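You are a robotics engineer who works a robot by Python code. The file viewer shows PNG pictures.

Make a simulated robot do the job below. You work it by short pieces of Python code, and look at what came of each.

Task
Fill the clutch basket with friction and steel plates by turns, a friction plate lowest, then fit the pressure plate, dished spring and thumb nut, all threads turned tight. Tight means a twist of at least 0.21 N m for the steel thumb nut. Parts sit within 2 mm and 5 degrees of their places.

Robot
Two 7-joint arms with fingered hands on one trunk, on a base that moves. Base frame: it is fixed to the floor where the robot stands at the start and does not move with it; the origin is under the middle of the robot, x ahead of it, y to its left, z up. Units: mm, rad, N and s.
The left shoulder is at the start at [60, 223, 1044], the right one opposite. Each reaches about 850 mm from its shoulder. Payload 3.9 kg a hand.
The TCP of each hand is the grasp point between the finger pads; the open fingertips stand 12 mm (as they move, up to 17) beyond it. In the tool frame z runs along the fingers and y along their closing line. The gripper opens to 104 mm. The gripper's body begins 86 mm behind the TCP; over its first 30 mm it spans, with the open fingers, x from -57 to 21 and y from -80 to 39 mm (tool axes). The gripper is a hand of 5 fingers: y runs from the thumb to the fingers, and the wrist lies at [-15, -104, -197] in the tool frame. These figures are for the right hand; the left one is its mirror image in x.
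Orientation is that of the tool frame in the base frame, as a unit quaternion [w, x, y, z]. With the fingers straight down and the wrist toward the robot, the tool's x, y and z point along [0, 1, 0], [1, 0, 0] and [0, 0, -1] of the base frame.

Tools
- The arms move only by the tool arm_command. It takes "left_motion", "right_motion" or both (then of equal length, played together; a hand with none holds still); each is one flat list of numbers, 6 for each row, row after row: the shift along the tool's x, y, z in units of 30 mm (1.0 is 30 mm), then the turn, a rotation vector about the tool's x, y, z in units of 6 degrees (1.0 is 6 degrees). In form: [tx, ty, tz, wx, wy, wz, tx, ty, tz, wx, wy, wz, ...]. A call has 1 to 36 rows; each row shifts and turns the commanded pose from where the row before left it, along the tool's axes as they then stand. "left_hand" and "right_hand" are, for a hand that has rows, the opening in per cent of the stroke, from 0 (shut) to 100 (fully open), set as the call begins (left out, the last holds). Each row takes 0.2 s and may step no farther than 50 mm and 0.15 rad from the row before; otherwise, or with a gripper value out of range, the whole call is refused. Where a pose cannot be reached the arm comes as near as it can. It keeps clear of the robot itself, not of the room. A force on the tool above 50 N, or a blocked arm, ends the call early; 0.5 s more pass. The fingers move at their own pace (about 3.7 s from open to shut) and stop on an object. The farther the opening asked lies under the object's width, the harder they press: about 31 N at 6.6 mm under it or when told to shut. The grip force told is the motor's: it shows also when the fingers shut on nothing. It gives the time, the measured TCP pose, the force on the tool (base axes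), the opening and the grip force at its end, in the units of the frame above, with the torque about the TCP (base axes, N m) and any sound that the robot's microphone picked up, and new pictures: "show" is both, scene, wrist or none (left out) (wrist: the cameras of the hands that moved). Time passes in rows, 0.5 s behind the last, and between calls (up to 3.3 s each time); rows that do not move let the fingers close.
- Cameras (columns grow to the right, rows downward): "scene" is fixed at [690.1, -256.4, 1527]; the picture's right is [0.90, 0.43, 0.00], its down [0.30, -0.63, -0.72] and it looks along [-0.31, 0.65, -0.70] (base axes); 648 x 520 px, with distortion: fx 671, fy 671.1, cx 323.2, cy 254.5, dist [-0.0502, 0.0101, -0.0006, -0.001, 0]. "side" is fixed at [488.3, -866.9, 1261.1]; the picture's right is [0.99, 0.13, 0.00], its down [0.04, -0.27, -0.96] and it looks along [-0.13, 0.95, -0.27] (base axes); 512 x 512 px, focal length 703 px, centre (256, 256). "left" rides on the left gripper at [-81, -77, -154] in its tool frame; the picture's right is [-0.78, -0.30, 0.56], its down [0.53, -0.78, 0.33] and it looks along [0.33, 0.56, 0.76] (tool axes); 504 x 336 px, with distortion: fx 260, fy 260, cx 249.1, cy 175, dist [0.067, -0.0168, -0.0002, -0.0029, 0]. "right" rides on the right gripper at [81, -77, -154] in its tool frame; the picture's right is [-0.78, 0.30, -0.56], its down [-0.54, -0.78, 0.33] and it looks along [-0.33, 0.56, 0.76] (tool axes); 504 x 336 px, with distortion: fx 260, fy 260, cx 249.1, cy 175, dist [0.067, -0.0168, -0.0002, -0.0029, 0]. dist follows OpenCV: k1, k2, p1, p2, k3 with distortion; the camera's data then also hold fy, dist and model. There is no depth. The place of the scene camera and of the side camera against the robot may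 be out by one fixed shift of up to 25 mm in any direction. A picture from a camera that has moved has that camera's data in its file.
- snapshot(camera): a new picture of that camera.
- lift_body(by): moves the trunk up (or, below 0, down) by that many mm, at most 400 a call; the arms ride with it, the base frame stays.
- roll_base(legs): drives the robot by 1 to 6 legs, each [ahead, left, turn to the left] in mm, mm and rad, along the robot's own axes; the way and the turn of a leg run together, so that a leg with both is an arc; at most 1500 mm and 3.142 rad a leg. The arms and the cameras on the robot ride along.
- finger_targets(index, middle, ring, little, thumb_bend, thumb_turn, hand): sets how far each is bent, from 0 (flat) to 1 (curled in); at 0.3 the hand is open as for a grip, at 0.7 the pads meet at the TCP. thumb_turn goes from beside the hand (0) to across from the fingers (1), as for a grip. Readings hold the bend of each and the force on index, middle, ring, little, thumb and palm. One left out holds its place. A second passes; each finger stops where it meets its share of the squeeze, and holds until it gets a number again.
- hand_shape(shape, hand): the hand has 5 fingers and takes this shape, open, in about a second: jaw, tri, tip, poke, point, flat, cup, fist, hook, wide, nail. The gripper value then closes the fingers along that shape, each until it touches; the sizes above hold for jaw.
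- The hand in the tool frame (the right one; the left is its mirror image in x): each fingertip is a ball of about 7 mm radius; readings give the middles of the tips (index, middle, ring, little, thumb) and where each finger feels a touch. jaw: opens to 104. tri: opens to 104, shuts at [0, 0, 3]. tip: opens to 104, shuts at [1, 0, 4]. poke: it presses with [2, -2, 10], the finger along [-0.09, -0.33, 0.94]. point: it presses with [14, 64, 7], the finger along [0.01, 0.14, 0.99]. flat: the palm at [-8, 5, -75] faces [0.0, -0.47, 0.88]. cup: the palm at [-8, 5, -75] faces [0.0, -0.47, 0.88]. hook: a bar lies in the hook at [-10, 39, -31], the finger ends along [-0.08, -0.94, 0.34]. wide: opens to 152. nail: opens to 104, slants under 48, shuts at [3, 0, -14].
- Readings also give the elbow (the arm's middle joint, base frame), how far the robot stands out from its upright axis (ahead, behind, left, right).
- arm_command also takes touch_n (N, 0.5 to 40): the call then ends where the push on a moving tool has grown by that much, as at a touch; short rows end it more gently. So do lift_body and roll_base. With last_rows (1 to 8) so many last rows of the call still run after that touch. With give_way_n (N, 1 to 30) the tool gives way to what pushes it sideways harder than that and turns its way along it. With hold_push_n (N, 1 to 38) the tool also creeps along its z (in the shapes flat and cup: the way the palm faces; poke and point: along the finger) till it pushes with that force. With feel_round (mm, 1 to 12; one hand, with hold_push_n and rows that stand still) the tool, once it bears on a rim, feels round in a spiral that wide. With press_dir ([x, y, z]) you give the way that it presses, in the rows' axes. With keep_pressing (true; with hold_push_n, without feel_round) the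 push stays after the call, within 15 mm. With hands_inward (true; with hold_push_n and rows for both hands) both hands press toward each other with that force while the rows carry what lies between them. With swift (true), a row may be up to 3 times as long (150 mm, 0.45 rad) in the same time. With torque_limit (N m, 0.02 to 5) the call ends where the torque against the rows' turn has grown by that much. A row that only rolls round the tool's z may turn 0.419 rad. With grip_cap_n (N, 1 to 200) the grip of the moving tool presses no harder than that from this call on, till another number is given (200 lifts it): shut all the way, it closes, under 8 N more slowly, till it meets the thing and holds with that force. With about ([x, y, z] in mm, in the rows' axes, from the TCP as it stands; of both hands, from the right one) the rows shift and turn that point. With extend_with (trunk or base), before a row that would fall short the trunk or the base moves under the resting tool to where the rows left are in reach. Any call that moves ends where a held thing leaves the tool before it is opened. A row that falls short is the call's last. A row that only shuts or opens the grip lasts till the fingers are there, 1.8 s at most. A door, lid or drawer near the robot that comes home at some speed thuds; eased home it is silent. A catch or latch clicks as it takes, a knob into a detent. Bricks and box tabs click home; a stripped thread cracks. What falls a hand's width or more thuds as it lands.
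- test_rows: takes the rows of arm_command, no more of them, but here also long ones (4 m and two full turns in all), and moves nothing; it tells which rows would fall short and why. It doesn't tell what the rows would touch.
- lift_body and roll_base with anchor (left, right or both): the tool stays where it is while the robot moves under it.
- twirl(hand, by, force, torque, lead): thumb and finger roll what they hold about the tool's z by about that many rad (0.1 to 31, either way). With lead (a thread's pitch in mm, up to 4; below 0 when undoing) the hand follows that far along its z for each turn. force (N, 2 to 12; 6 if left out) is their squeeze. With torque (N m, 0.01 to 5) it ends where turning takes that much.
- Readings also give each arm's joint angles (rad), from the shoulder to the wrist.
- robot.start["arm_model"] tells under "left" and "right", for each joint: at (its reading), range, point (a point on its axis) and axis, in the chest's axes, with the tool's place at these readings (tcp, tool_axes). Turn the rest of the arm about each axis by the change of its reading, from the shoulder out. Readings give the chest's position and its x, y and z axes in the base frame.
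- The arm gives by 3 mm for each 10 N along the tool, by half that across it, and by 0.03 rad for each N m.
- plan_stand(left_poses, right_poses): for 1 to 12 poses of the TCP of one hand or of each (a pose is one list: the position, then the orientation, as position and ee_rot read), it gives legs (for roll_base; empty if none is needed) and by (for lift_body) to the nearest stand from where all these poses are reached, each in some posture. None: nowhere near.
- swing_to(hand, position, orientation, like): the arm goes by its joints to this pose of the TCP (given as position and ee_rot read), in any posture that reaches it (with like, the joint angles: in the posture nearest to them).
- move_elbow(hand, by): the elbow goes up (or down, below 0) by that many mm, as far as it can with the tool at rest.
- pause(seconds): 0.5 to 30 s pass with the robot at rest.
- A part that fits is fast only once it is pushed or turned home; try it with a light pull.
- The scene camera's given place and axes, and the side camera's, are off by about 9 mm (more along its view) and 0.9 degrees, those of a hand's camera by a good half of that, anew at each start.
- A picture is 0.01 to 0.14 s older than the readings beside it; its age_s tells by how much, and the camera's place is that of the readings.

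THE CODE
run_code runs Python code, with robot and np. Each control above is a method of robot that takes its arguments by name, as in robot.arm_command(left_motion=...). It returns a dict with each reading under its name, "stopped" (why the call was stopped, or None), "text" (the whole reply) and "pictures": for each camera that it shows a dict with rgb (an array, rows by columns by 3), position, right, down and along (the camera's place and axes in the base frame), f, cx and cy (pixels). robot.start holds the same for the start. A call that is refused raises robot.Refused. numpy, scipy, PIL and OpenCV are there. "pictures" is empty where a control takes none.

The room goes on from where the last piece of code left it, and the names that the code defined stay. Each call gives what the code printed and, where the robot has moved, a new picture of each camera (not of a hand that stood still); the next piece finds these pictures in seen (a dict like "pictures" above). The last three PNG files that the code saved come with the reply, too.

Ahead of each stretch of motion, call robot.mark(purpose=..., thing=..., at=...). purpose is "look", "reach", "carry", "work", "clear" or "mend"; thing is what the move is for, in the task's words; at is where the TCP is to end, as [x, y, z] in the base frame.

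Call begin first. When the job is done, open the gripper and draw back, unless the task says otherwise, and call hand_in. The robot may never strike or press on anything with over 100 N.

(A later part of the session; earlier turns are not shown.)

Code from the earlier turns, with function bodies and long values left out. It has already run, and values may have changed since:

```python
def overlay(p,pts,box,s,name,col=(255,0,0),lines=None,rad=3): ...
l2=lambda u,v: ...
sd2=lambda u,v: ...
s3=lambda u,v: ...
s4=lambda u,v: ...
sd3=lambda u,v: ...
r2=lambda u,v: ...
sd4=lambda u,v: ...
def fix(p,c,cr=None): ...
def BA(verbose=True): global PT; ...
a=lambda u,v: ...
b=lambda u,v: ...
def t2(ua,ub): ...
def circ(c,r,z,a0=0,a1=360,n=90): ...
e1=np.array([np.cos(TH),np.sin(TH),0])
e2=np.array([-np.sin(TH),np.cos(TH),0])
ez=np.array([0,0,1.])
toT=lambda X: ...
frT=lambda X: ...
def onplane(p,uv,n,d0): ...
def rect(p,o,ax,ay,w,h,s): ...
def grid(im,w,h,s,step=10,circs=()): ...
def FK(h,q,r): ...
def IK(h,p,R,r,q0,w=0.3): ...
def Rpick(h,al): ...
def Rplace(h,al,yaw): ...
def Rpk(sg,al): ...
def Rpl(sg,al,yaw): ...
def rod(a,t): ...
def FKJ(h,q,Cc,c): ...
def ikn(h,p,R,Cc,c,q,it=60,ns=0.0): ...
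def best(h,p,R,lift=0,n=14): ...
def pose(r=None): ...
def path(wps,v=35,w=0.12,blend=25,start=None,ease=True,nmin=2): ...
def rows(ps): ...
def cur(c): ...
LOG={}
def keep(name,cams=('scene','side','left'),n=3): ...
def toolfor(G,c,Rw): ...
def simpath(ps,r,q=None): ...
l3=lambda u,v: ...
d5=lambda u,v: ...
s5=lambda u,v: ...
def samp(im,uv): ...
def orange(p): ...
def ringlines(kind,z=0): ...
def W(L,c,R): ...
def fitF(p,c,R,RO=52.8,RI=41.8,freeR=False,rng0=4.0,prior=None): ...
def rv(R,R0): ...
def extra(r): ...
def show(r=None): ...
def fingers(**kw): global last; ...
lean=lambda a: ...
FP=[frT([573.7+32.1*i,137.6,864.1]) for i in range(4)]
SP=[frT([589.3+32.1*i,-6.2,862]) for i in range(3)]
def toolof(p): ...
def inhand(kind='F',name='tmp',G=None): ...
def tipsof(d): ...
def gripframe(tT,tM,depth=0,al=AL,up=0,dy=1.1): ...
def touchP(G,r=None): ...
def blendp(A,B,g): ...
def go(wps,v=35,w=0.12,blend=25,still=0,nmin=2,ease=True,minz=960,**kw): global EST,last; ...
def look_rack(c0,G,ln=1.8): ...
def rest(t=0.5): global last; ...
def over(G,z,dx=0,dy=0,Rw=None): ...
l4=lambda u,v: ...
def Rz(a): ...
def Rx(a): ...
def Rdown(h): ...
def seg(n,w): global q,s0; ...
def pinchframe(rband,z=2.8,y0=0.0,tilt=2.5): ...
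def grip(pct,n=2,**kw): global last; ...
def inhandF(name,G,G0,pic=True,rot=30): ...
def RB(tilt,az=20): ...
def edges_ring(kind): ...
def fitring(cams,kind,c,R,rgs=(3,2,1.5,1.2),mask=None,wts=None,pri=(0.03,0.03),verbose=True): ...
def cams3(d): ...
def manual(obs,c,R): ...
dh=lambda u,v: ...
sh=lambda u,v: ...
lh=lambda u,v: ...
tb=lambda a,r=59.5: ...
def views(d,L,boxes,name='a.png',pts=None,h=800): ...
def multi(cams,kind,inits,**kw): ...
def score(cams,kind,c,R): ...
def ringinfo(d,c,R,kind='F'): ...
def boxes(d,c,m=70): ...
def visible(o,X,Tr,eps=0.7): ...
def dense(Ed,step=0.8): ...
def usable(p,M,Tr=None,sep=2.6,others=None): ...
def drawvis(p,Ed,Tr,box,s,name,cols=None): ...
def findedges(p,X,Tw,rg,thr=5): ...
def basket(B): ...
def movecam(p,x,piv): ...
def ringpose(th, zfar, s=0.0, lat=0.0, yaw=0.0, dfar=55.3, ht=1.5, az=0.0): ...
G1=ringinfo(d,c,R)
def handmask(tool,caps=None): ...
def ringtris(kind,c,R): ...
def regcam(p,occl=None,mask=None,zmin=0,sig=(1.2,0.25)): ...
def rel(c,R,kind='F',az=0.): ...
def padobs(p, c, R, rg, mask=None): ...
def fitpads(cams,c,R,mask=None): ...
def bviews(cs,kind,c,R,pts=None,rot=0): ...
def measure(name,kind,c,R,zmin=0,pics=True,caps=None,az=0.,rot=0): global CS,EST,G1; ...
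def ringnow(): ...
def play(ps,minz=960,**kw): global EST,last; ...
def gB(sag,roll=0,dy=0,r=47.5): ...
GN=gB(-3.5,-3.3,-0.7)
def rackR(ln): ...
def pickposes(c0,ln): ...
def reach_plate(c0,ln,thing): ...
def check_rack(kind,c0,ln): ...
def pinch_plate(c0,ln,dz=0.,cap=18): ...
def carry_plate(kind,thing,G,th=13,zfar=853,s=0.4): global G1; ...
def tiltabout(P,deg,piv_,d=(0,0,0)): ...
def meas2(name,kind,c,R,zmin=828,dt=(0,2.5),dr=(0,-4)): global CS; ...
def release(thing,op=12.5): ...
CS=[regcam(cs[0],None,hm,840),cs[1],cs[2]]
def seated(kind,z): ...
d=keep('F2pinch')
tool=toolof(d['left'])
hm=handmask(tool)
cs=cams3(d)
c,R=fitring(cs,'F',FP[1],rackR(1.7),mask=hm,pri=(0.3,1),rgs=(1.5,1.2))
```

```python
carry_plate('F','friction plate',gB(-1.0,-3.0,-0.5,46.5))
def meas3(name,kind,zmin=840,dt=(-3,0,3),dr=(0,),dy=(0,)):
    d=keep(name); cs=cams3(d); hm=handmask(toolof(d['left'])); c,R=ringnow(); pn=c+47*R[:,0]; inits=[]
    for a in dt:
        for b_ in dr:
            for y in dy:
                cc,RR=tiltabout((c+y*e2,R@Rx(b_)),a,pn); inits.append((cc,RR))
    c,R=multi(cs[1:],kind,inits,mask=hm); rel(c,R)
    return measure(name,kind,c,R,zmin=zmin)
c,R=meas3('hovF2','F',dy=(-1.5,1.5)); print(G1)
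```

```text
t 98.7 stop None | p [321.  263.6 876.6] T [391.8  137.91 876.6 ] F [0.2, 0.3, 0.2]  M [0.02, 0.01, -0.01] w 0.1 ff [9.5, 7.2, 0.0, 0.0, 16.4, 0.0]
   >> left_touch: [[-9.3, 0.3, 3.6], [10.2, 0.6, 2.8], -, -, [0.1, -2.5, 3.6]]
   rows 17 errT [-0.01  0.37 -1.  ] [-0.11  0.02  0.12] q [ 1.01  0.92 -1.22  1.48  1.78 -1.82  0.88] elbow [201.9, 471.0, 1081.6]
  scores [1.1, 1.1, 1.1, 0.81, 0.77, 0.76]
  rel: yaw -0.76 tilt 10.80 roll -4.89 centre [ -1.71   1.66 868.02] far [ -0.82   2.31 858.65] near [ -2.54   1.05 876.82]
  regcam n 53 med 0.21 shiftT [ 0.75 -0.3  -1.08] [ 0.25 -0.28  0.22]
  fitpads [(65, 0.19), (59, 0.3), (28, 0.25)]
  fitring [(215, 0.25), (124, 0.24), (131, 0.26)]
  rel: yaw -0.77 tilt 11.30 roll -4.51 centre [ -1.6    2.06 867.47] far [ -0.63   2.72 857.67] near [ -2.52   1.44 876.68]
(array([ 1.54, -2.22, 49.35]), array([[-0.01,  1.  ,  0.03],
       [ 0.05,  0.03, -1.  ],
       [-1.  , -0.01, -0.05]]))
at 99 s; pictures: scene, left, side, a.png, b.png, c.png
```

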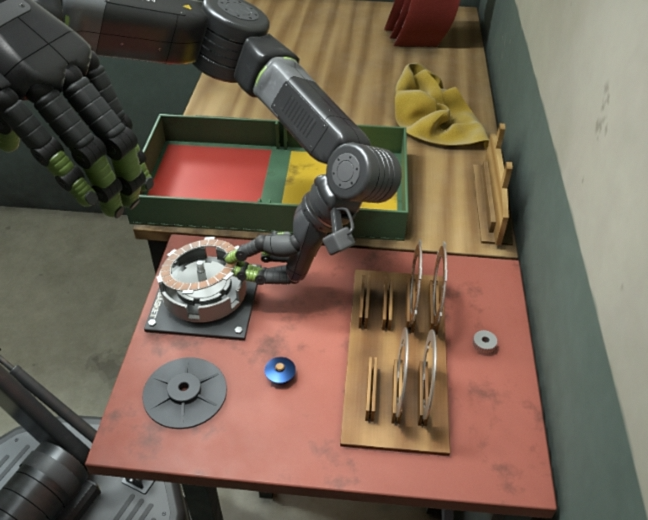

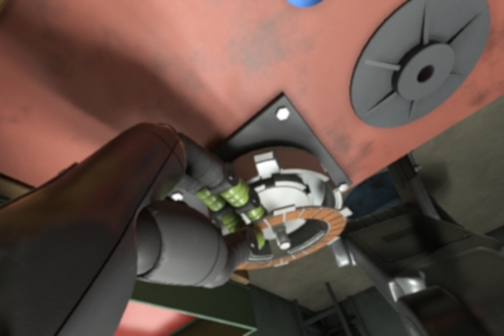

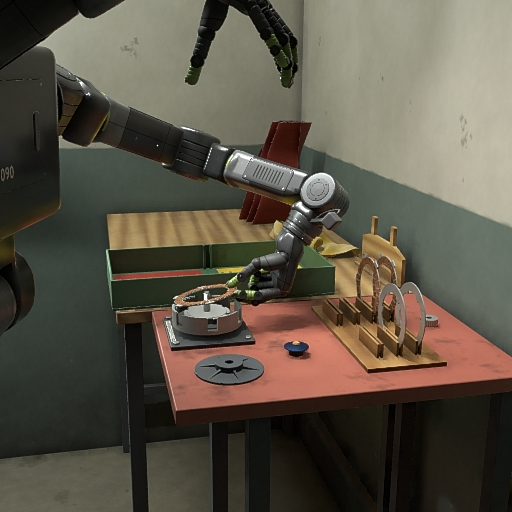

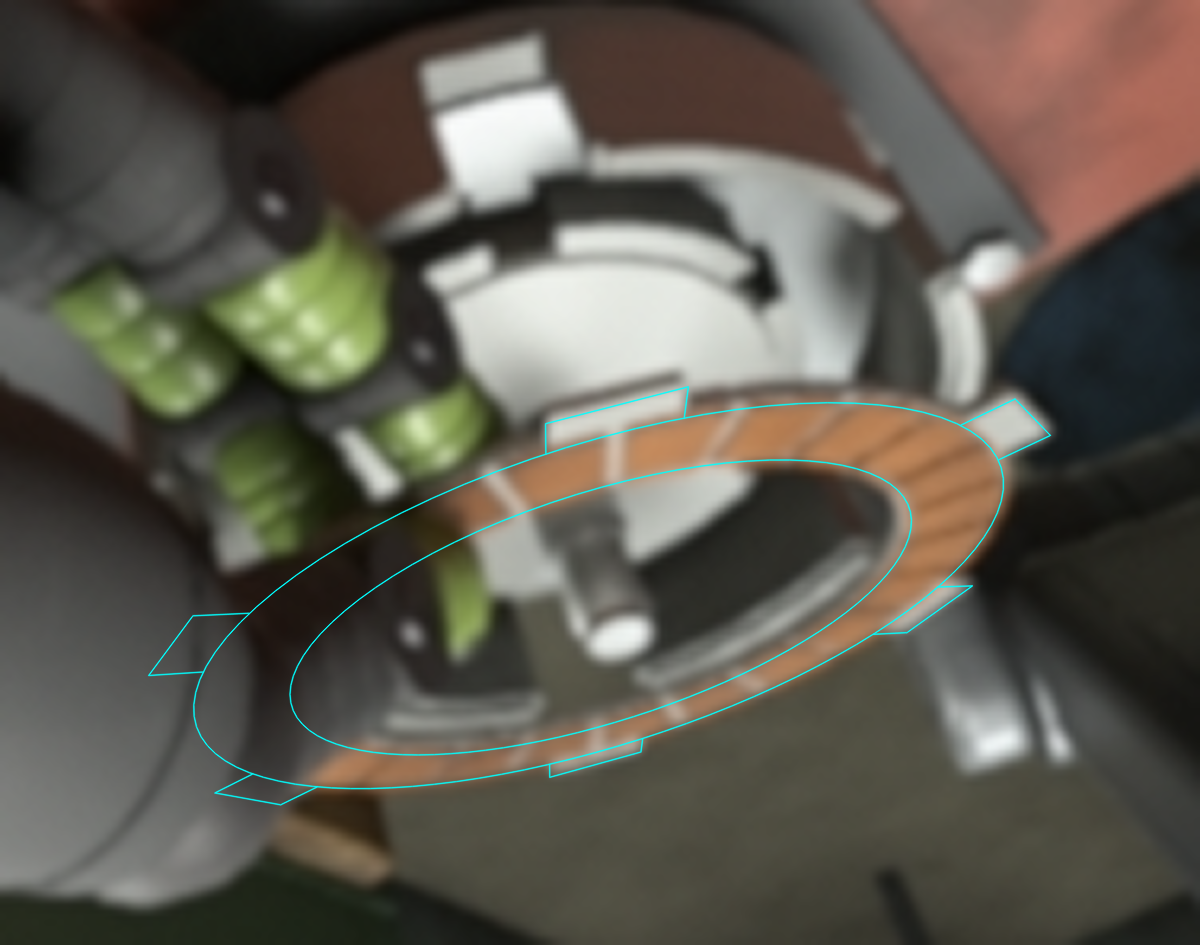

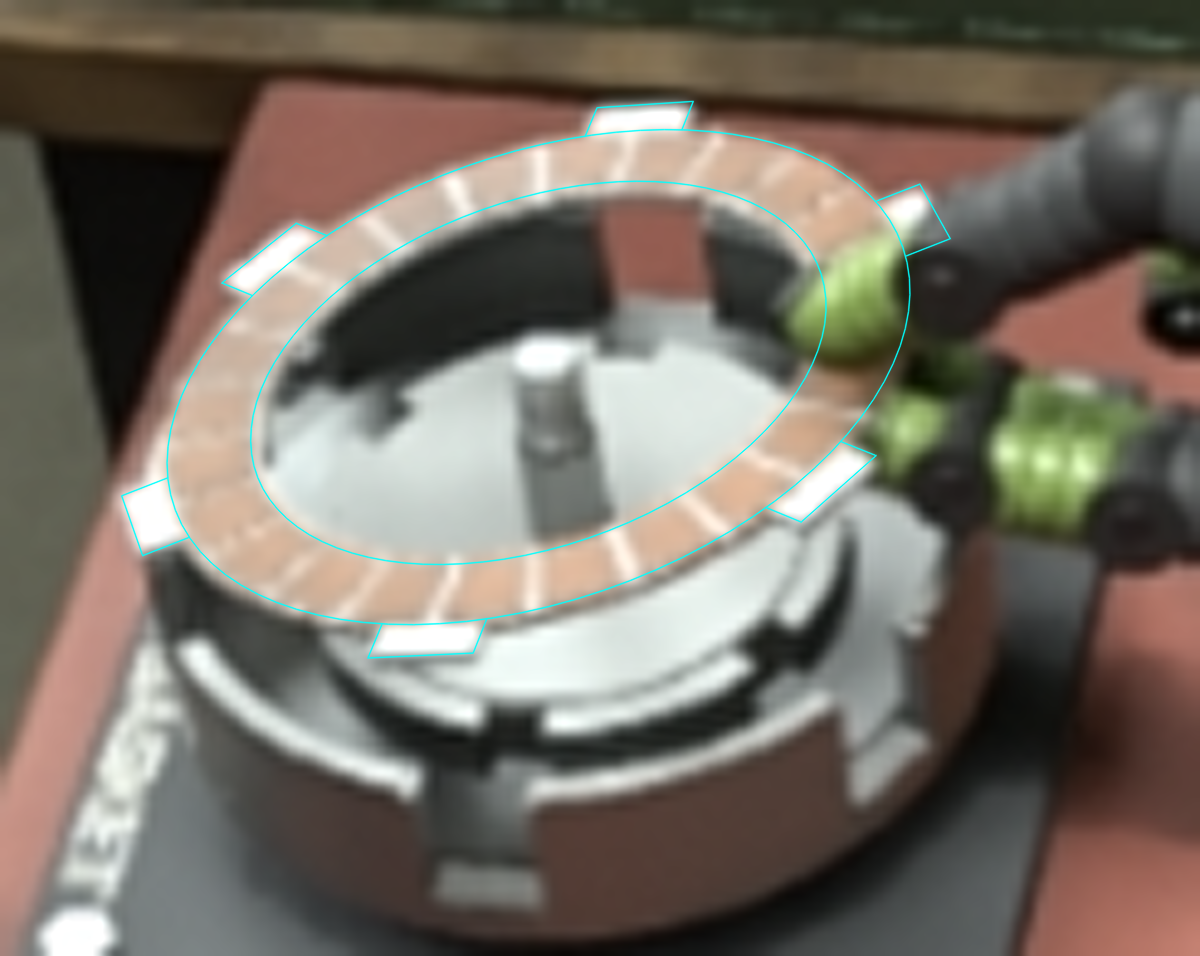

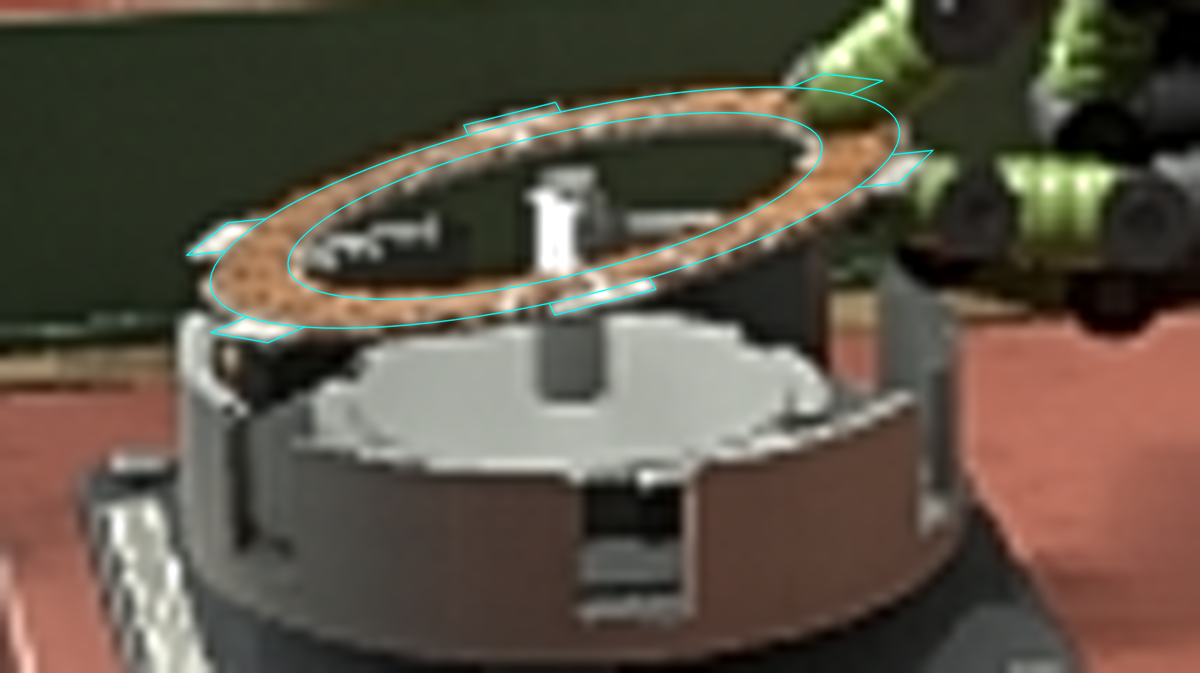

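```python
go([toolfor(G1,*ringpose(14,850,1.0,lat=0.1)),toolfor(G1,*ringpose(20.5,836,1.5,lat=0.1))],v=4,w=0.035,blend=2)
c,R=meas3('dipF2','F',zmin=830,dt=(-4,0))
```

```text
t 100.8 stop None | p [318.1 261.5 873.4] T [388.35 136.93 873.4 ] F [-0.3, 0.6, 1.0]  M [-0.01, -0.05, -0.01] w 0.1 ff [9.4, 7.5, 0.0, 0.0, 16.3, 0.0]
   >> left_touch: [[-8.9, 0.8, 4.4], [9.4, 0.3, 3.2], -, -, [-0.5, -1.5, 3.5]]
   rows 8 errT [-0.19  0.18 -0.77] [-0.03  0.14 -0.16] q [ 1.02  0.96 -1.23  1.65  1.67 -1.75  1.03] elbow [189.7, 483.4, 1087.6] pred [ 191.  483. 1092.]
  scores [1.06, 0.83]
  rel: yaw -0.23 tilt 20.01 roll -0.26 centre [ -2.7   -0.49 856.92] far [  0.32  -0.31 839.81] near [ -5.54  -0.67 873.  ]
  regcam n 88 med 0.19 shiftT [ 0.45 -0.76 -1.6 ] [ 0.05 -0.09  0.21]
  fitpads [(74, 0.21), (92, 0.22), (34, 0.34)]
  fitring [(205, 0.1), (122, 0.18), (135, 0.28)]
  rel: yaw -0.20 tilt 20.09 roll -0.26 centre [ -2.65  -0.6  856.84] far [  0.4   -0.44 839.67] near [ -5.51  -0.76 872.99]
at 101 s; pictures: scene, left, side, a.png, b.png, c.png
```

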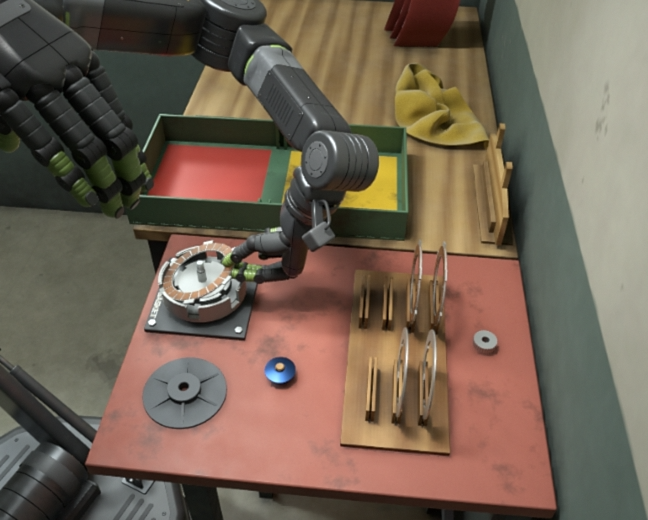

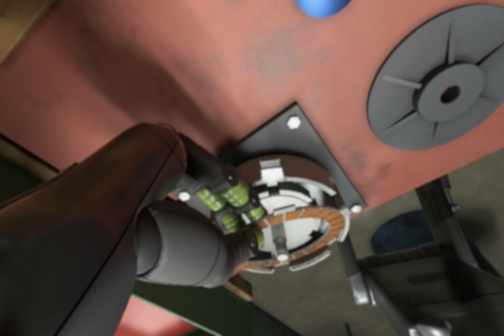

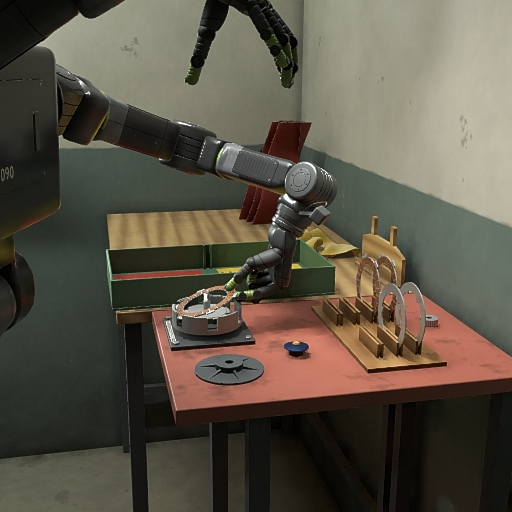

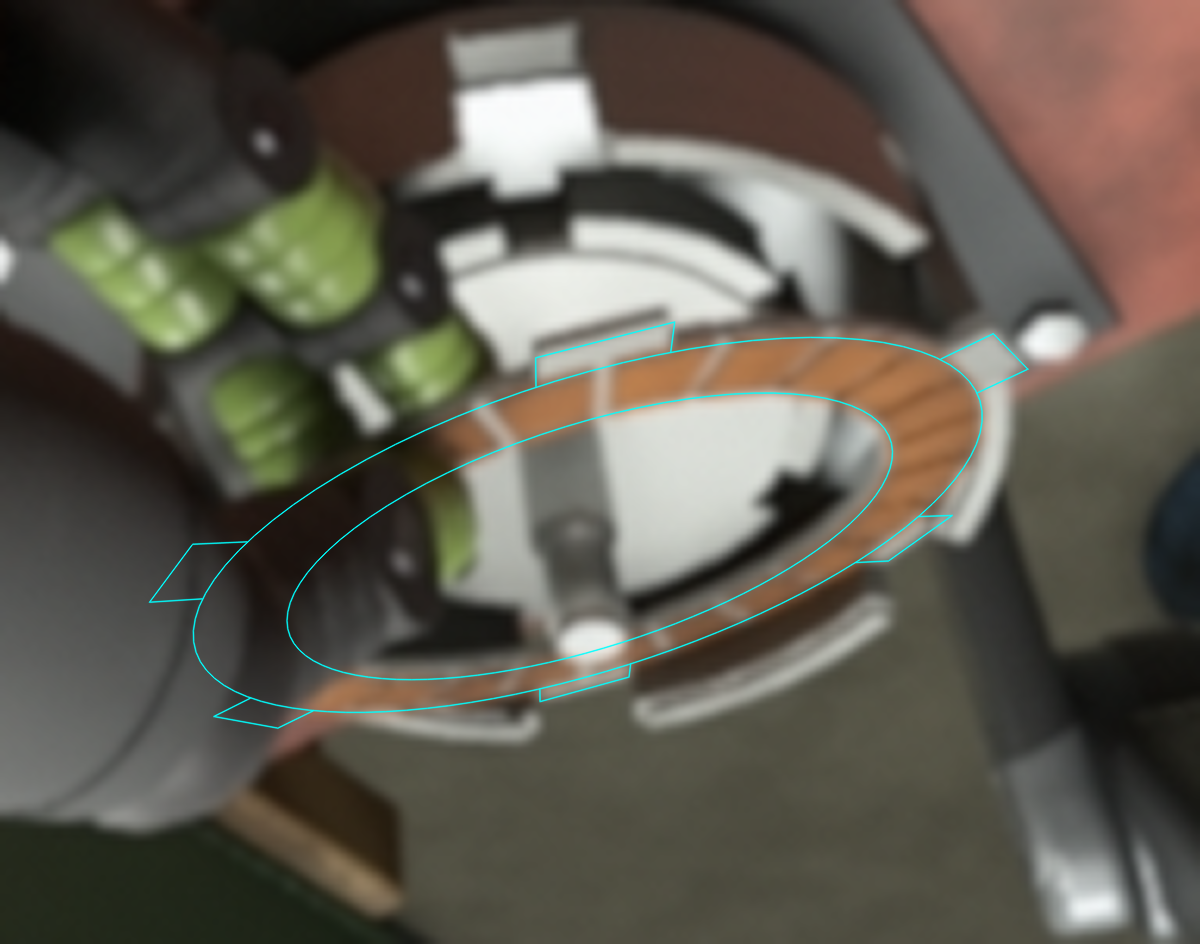

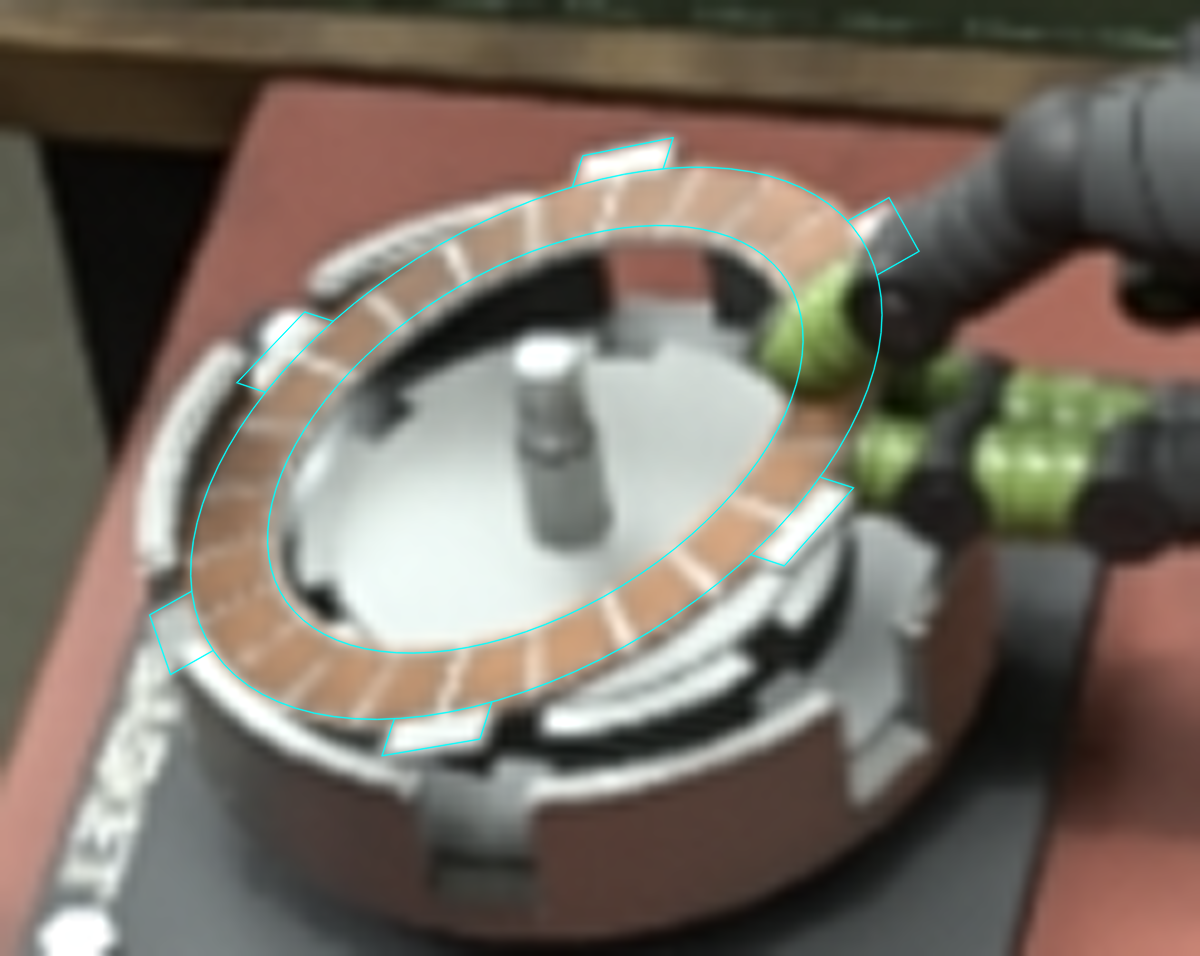

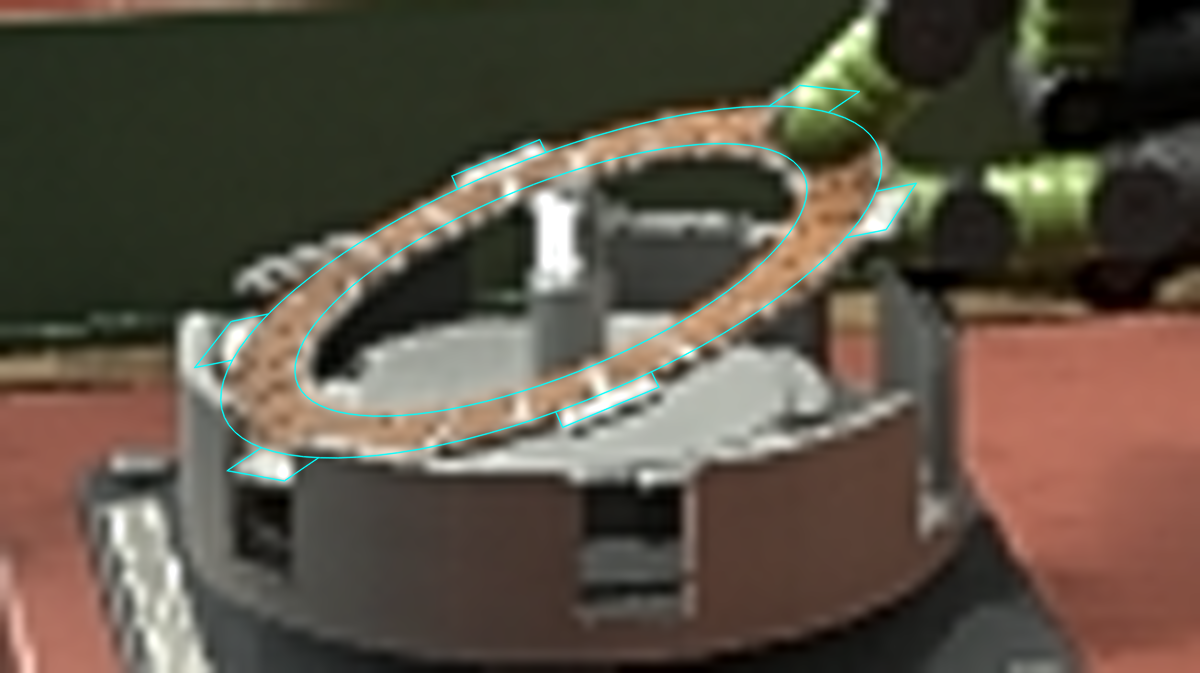

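```python
def after(name,kind,z):
    global CS
    d=keep(name); cs=cams3(d); tool=toolof(d['left']); hm=handmask(tool)
    CS=[regcam(cs[0],None,hm,840),cs[1],cs[2]]; seated(kind,z); return hm
release('friction plate')
hm=after('F2rel','F',830.3)
```

```text
t 104.2 stop None | p [344.1 270.8 879.2] T [415.97 136.78 879.2 ] F [0.8, -0.2, 0.3]  M [0.02, -0.04, -0.01] w 13.6 ff [0.0, 0.0, 0.0, 0.0, 0.0, 0.0]
   rows 11 errT [0.06 0.11 0.31] [ 0.01 -0.12  0.11] q [ 1.06  0.92 -1.22  1.53  1.66 -1.8   0.97] elbow [201.8, 470.6, 1094.3]
  regcam n 61 med 0.14 shiftT [ 1.02  0.42 -1.05] [ 0.07 -0.14  0.04]
at 104 s; pictures: scene, left, side, a.png, b.png, c.png
```

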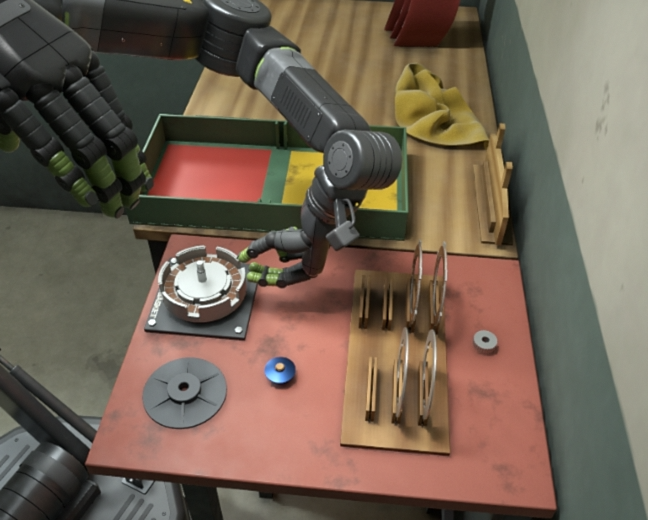

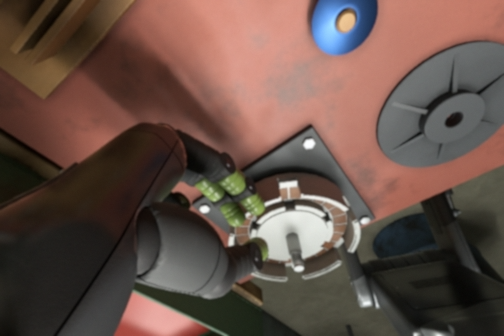

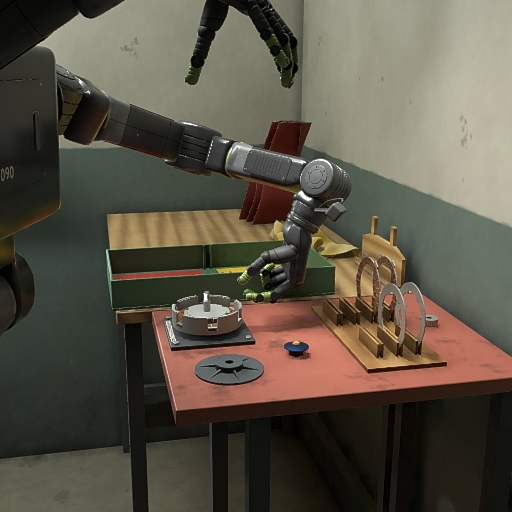

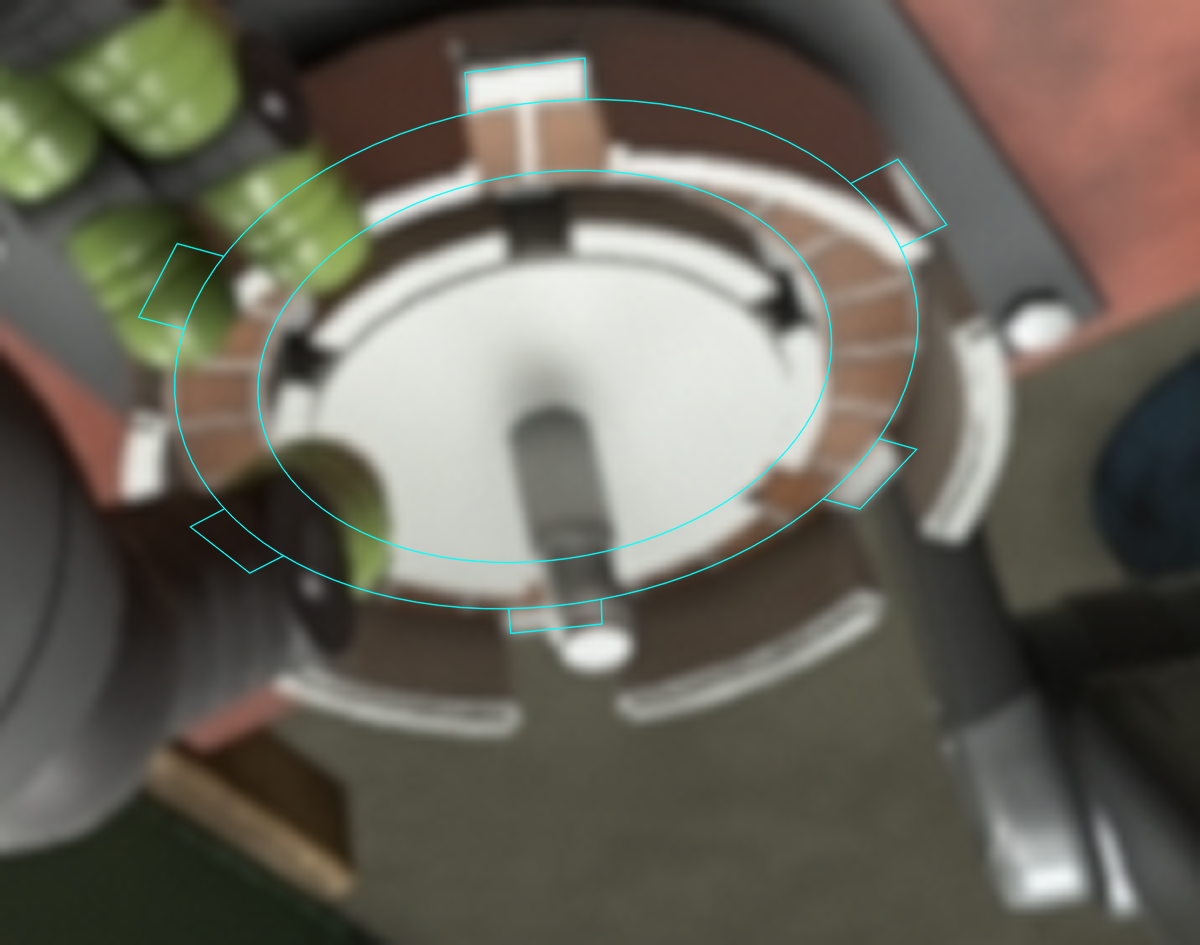

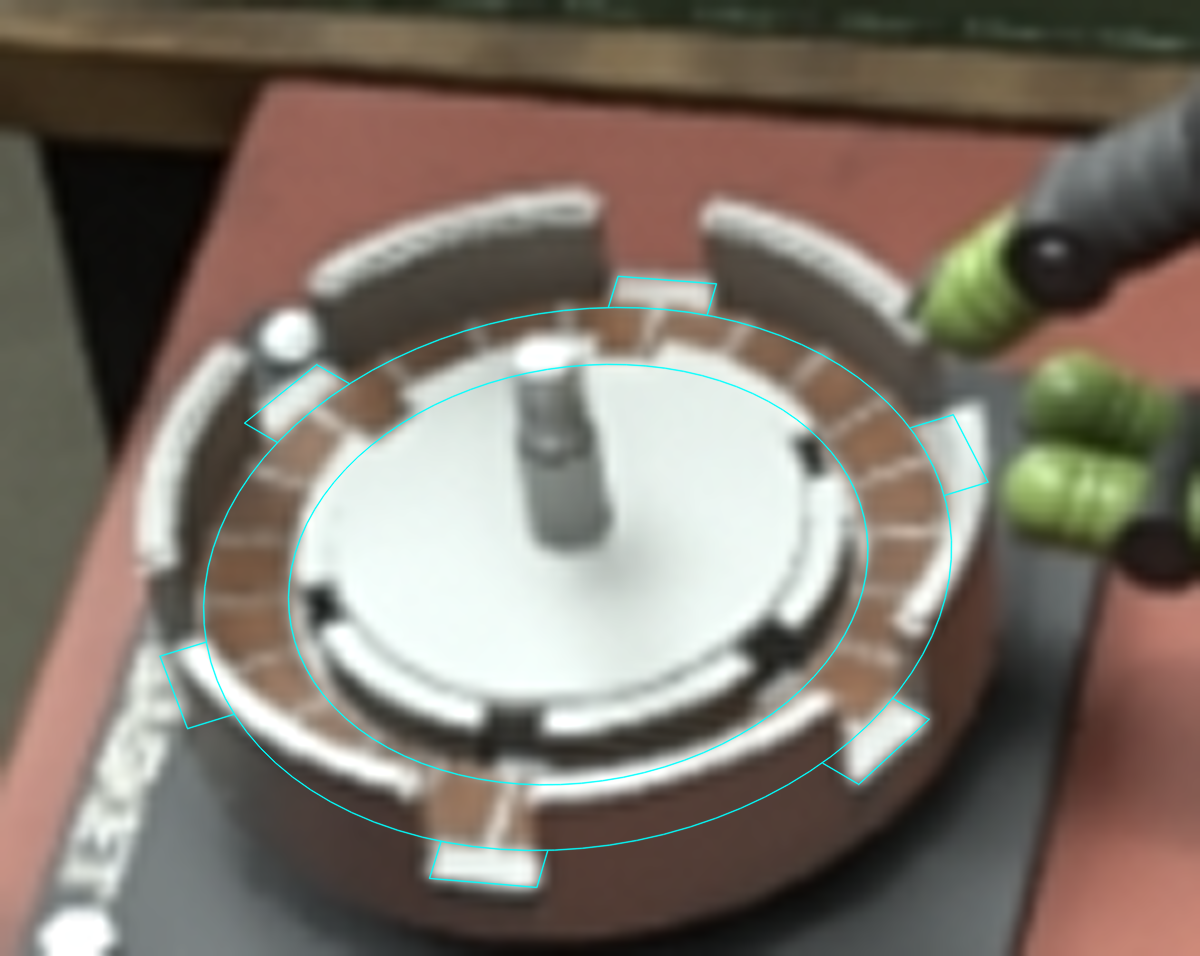

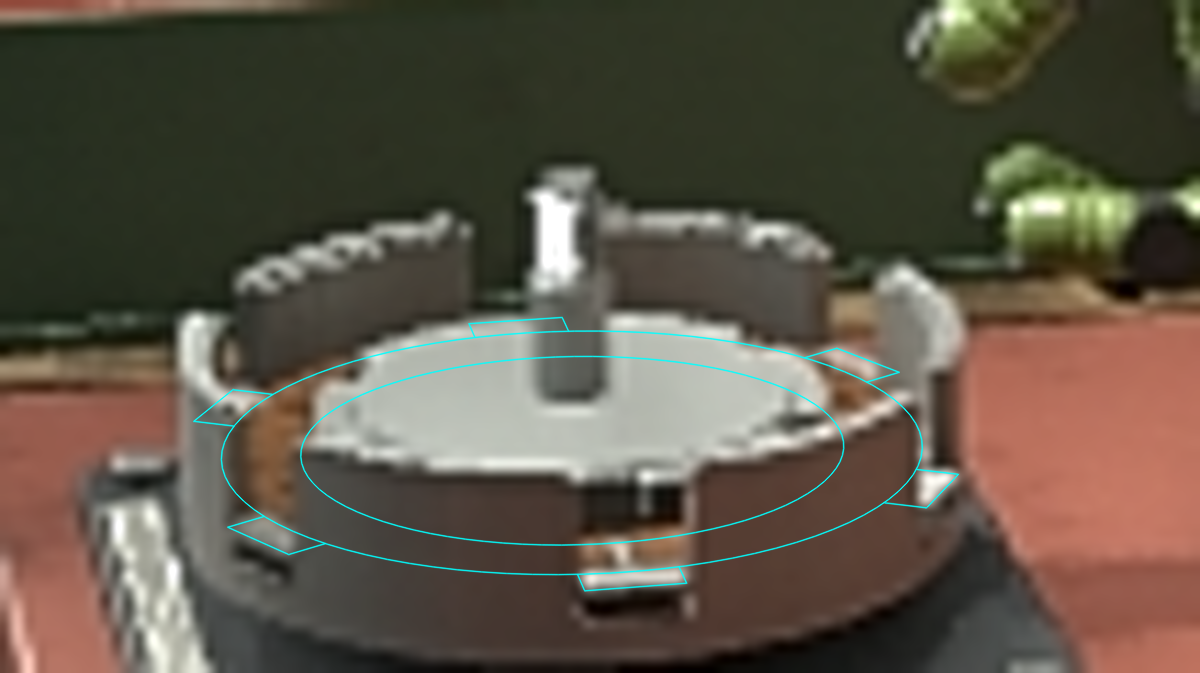

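```python
reach_plate(SP[1],2,'steel plate')
d=check_rack('S',SP[1],2)
```

```text
t 107.2 stop None | p [586.  206.3 912. ] T [621.22  -6.57 912.  ] F [-0.2, -0.3, -0.4]  M [-0.01, 0.01, 0.03] w 13.2 ff [0.0, 0.1, 0.0, 0.1, 0.2, 0.0]
   rows 13 errT [ 0.04 -0.34 -0.49] [0.14 0.08 0.11] q [ 1.21  0.7  -1.37  1.72  0.46 -1.36  1.38] elbow [266.7, 418.3, 1099.4] pred [ 263.  419. 1099.]
  fitring [(71, 0.22)]
  hand cam: ring T [623.63  -3.19 852.88] [-2.07  0.72 -0.86] band in tool [ 4.86  3.26 12.91]
  wanted [0.14 1.29 3.31]
at 107 s; pictures: scene, left, side, a.png
```

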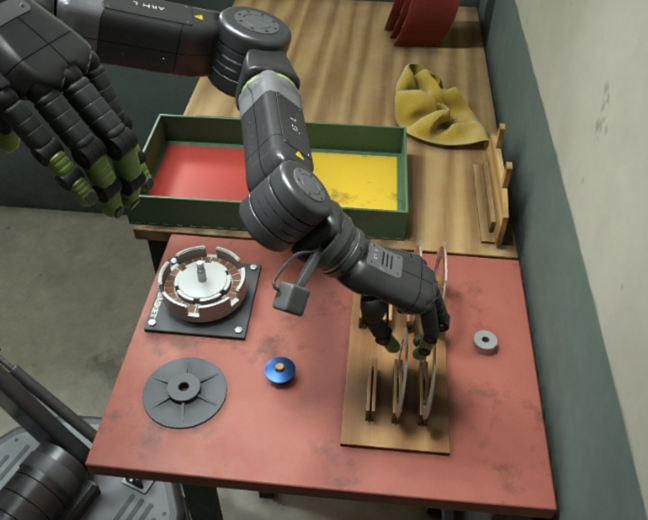

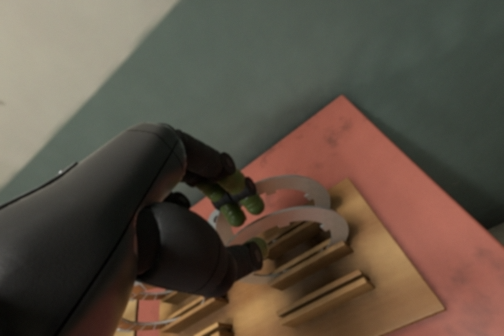

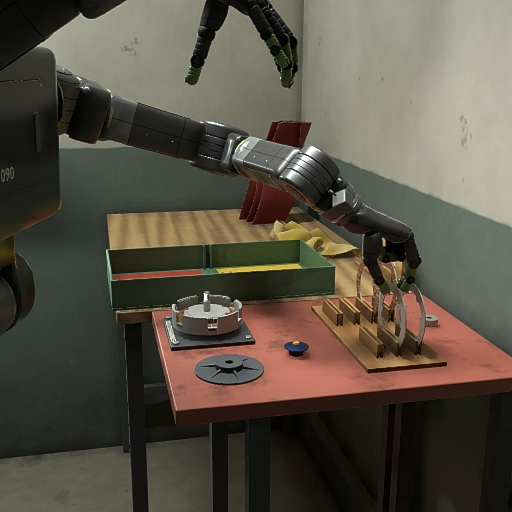

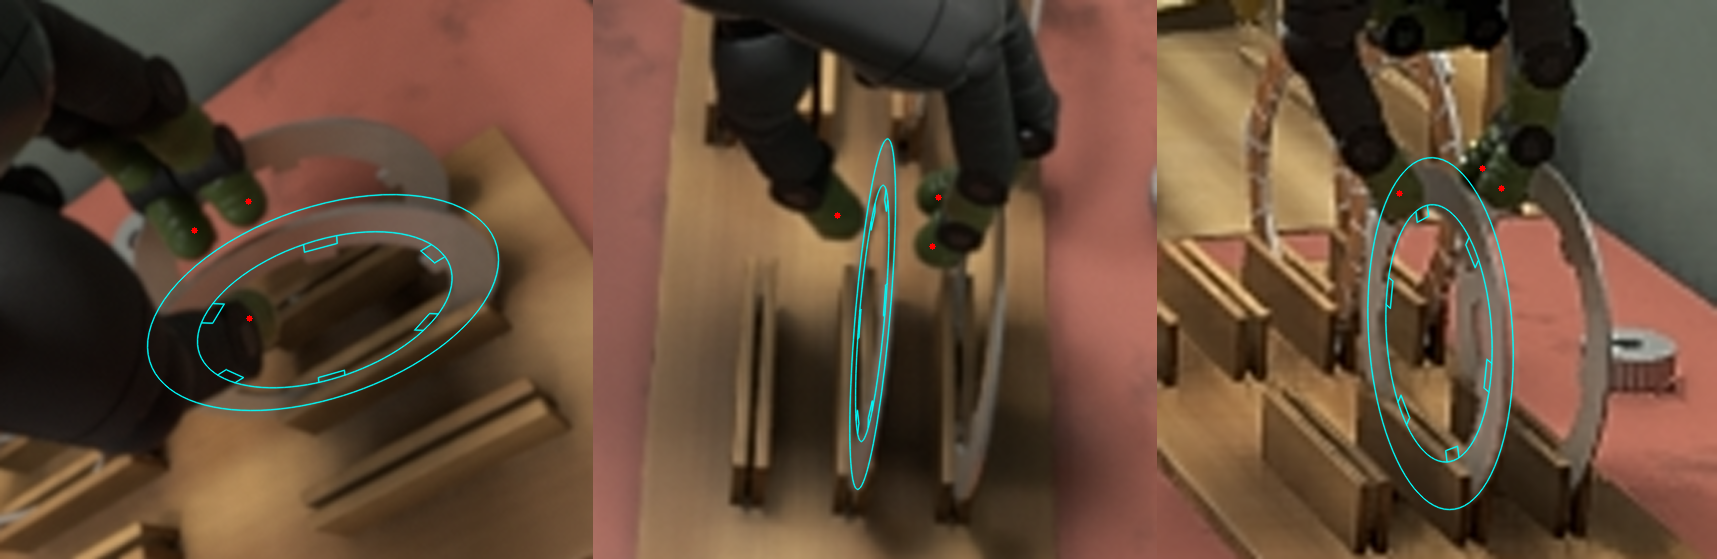

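```python
d=LOG['at']; LOG['atS2']=d; tool=toolof(d['left']); hm=handmask(tool); cs=cams3(d)
inits=[(SP[1]+dz*ez+dx*e1,rackR(ln)) for dz in (0,-2,-4) for dx in (0,-1.5) for ln in (2,0)]
c,R=multi(cs,'S',inits,mask=hm,pri=(0.1,0.5),rgs=(2,1.5,1.2)); print(toT(c),rv(R,rackR(2)),'band in tool',tool[1].T@(c+46.5*R[:,0]-tool[0]))
bx=boxes(d,c+15*ez,75); print(bx)
for p,b_,nm in zip(cs,bx if not isinstance(bx,dict) else [bx[k] for k in ('left','scene','side')],'abc'):
    q_=dict(p); q_['rgb']=np.clip(255*(p['rgb']/255.)**0.6,0,255).astype(np.uint8)
    overlay(q_,None,b_,900/(b_[3]-b_[1]),nm+'.png',lines=W(ringlines('S',0.8),c,R))
```

```text
scores [1.22, 1.21, 1.2, 1.2, 1.18, 1.16, 1.16, 1.15, 1.14, 1.14, 1.11, 1.11]
[620.31  -4.12 858.81] [-0.02  0.08 -0.29] band in tool [2.04 0.47 7.32]
{'left': (181, 149, 370, 336), 'scene': (338, 299, 465, 427), 'side': (344, 260, 438, 354)}
at 107 s; pictures: a.png, b.png, c.png
```

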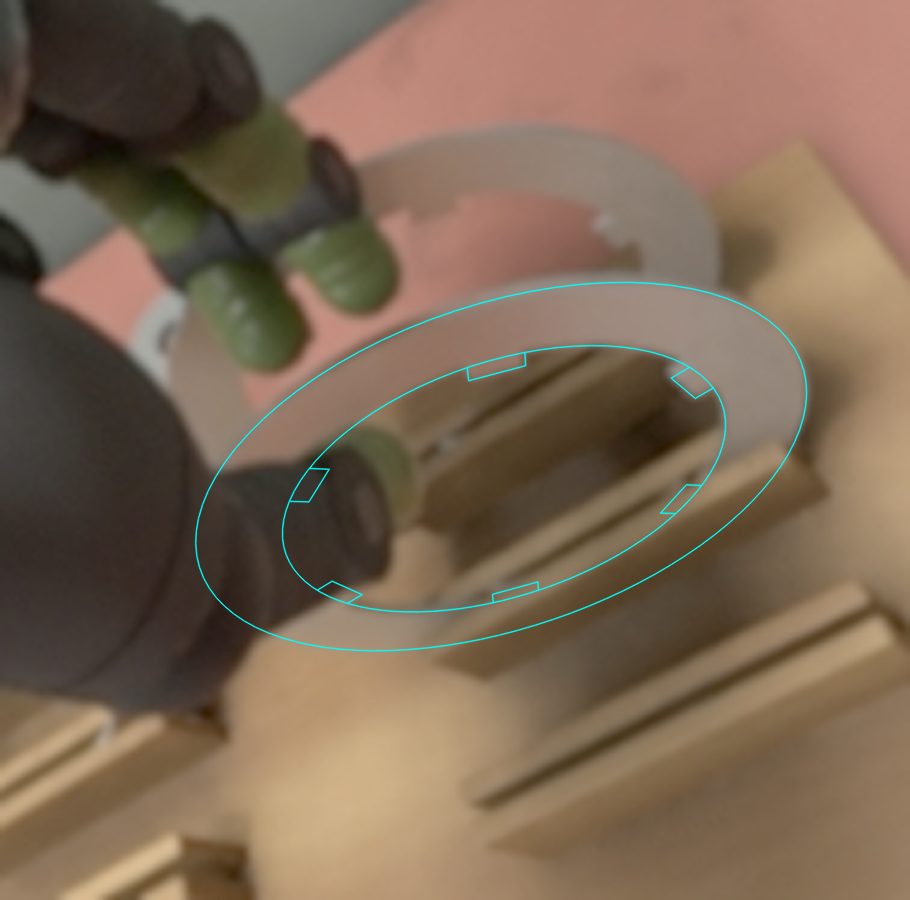

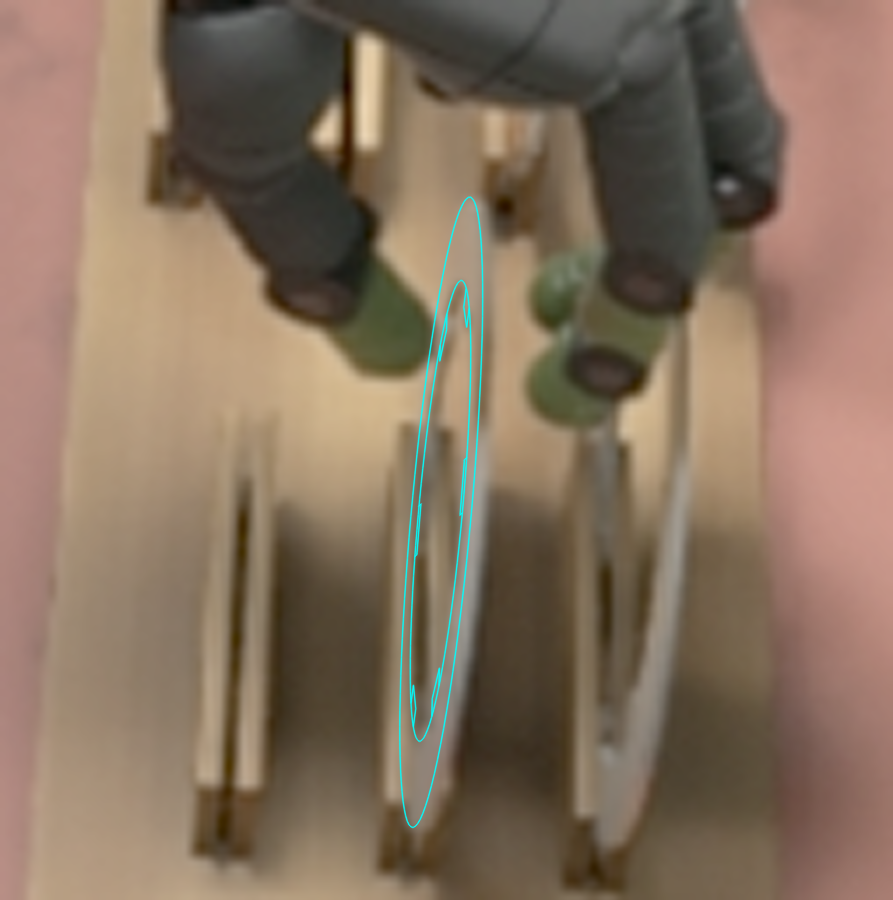

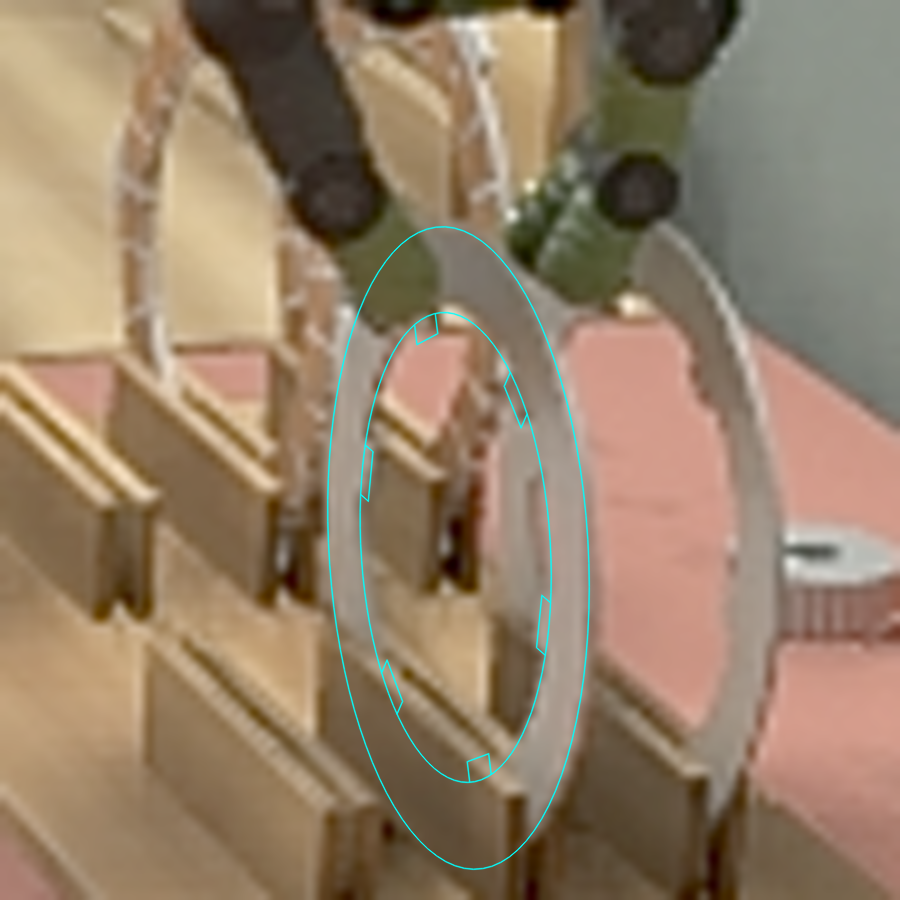

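```python
pinch_plate(SP[1]-1.0*e1+0.7*e2,2,-2.0)
```

```text
t 108.7 stop None | p [587.  207.4 909.9] T [622.53  -5.87 909.9 ] F [0.6, -0.9, -0.2] [0.16, -0.11, 0.26] M [0.0, -0.04, 0.03] w 0.0 ff [8.8, 7.0, 0.0, 0.0, 15.9, 0.1]
   >> left_touch: [[-7.7, 0.7, 4.1], [7.9, 0.5, 3.0], -, -, [0.8, -1.4, 2.8]]
   rows 5 errT [-0.14 -0.34 -0.59] [-0.42 -0.28  0.28] q [ 1.24  0.68 -1.33  1.62  0.65 -1.36  1.27] elbow [272.5, 414.0, 1104.1]
   tips [[-8.7, 4.8, 4.8], [8.1, 4.5, 3.6], [25.4, -6.1, -60.7], [36.9, -7.5, -66.3], [-0.3, -6.8, 2.1]]
at 109 s; pictures: scene, left, side
```

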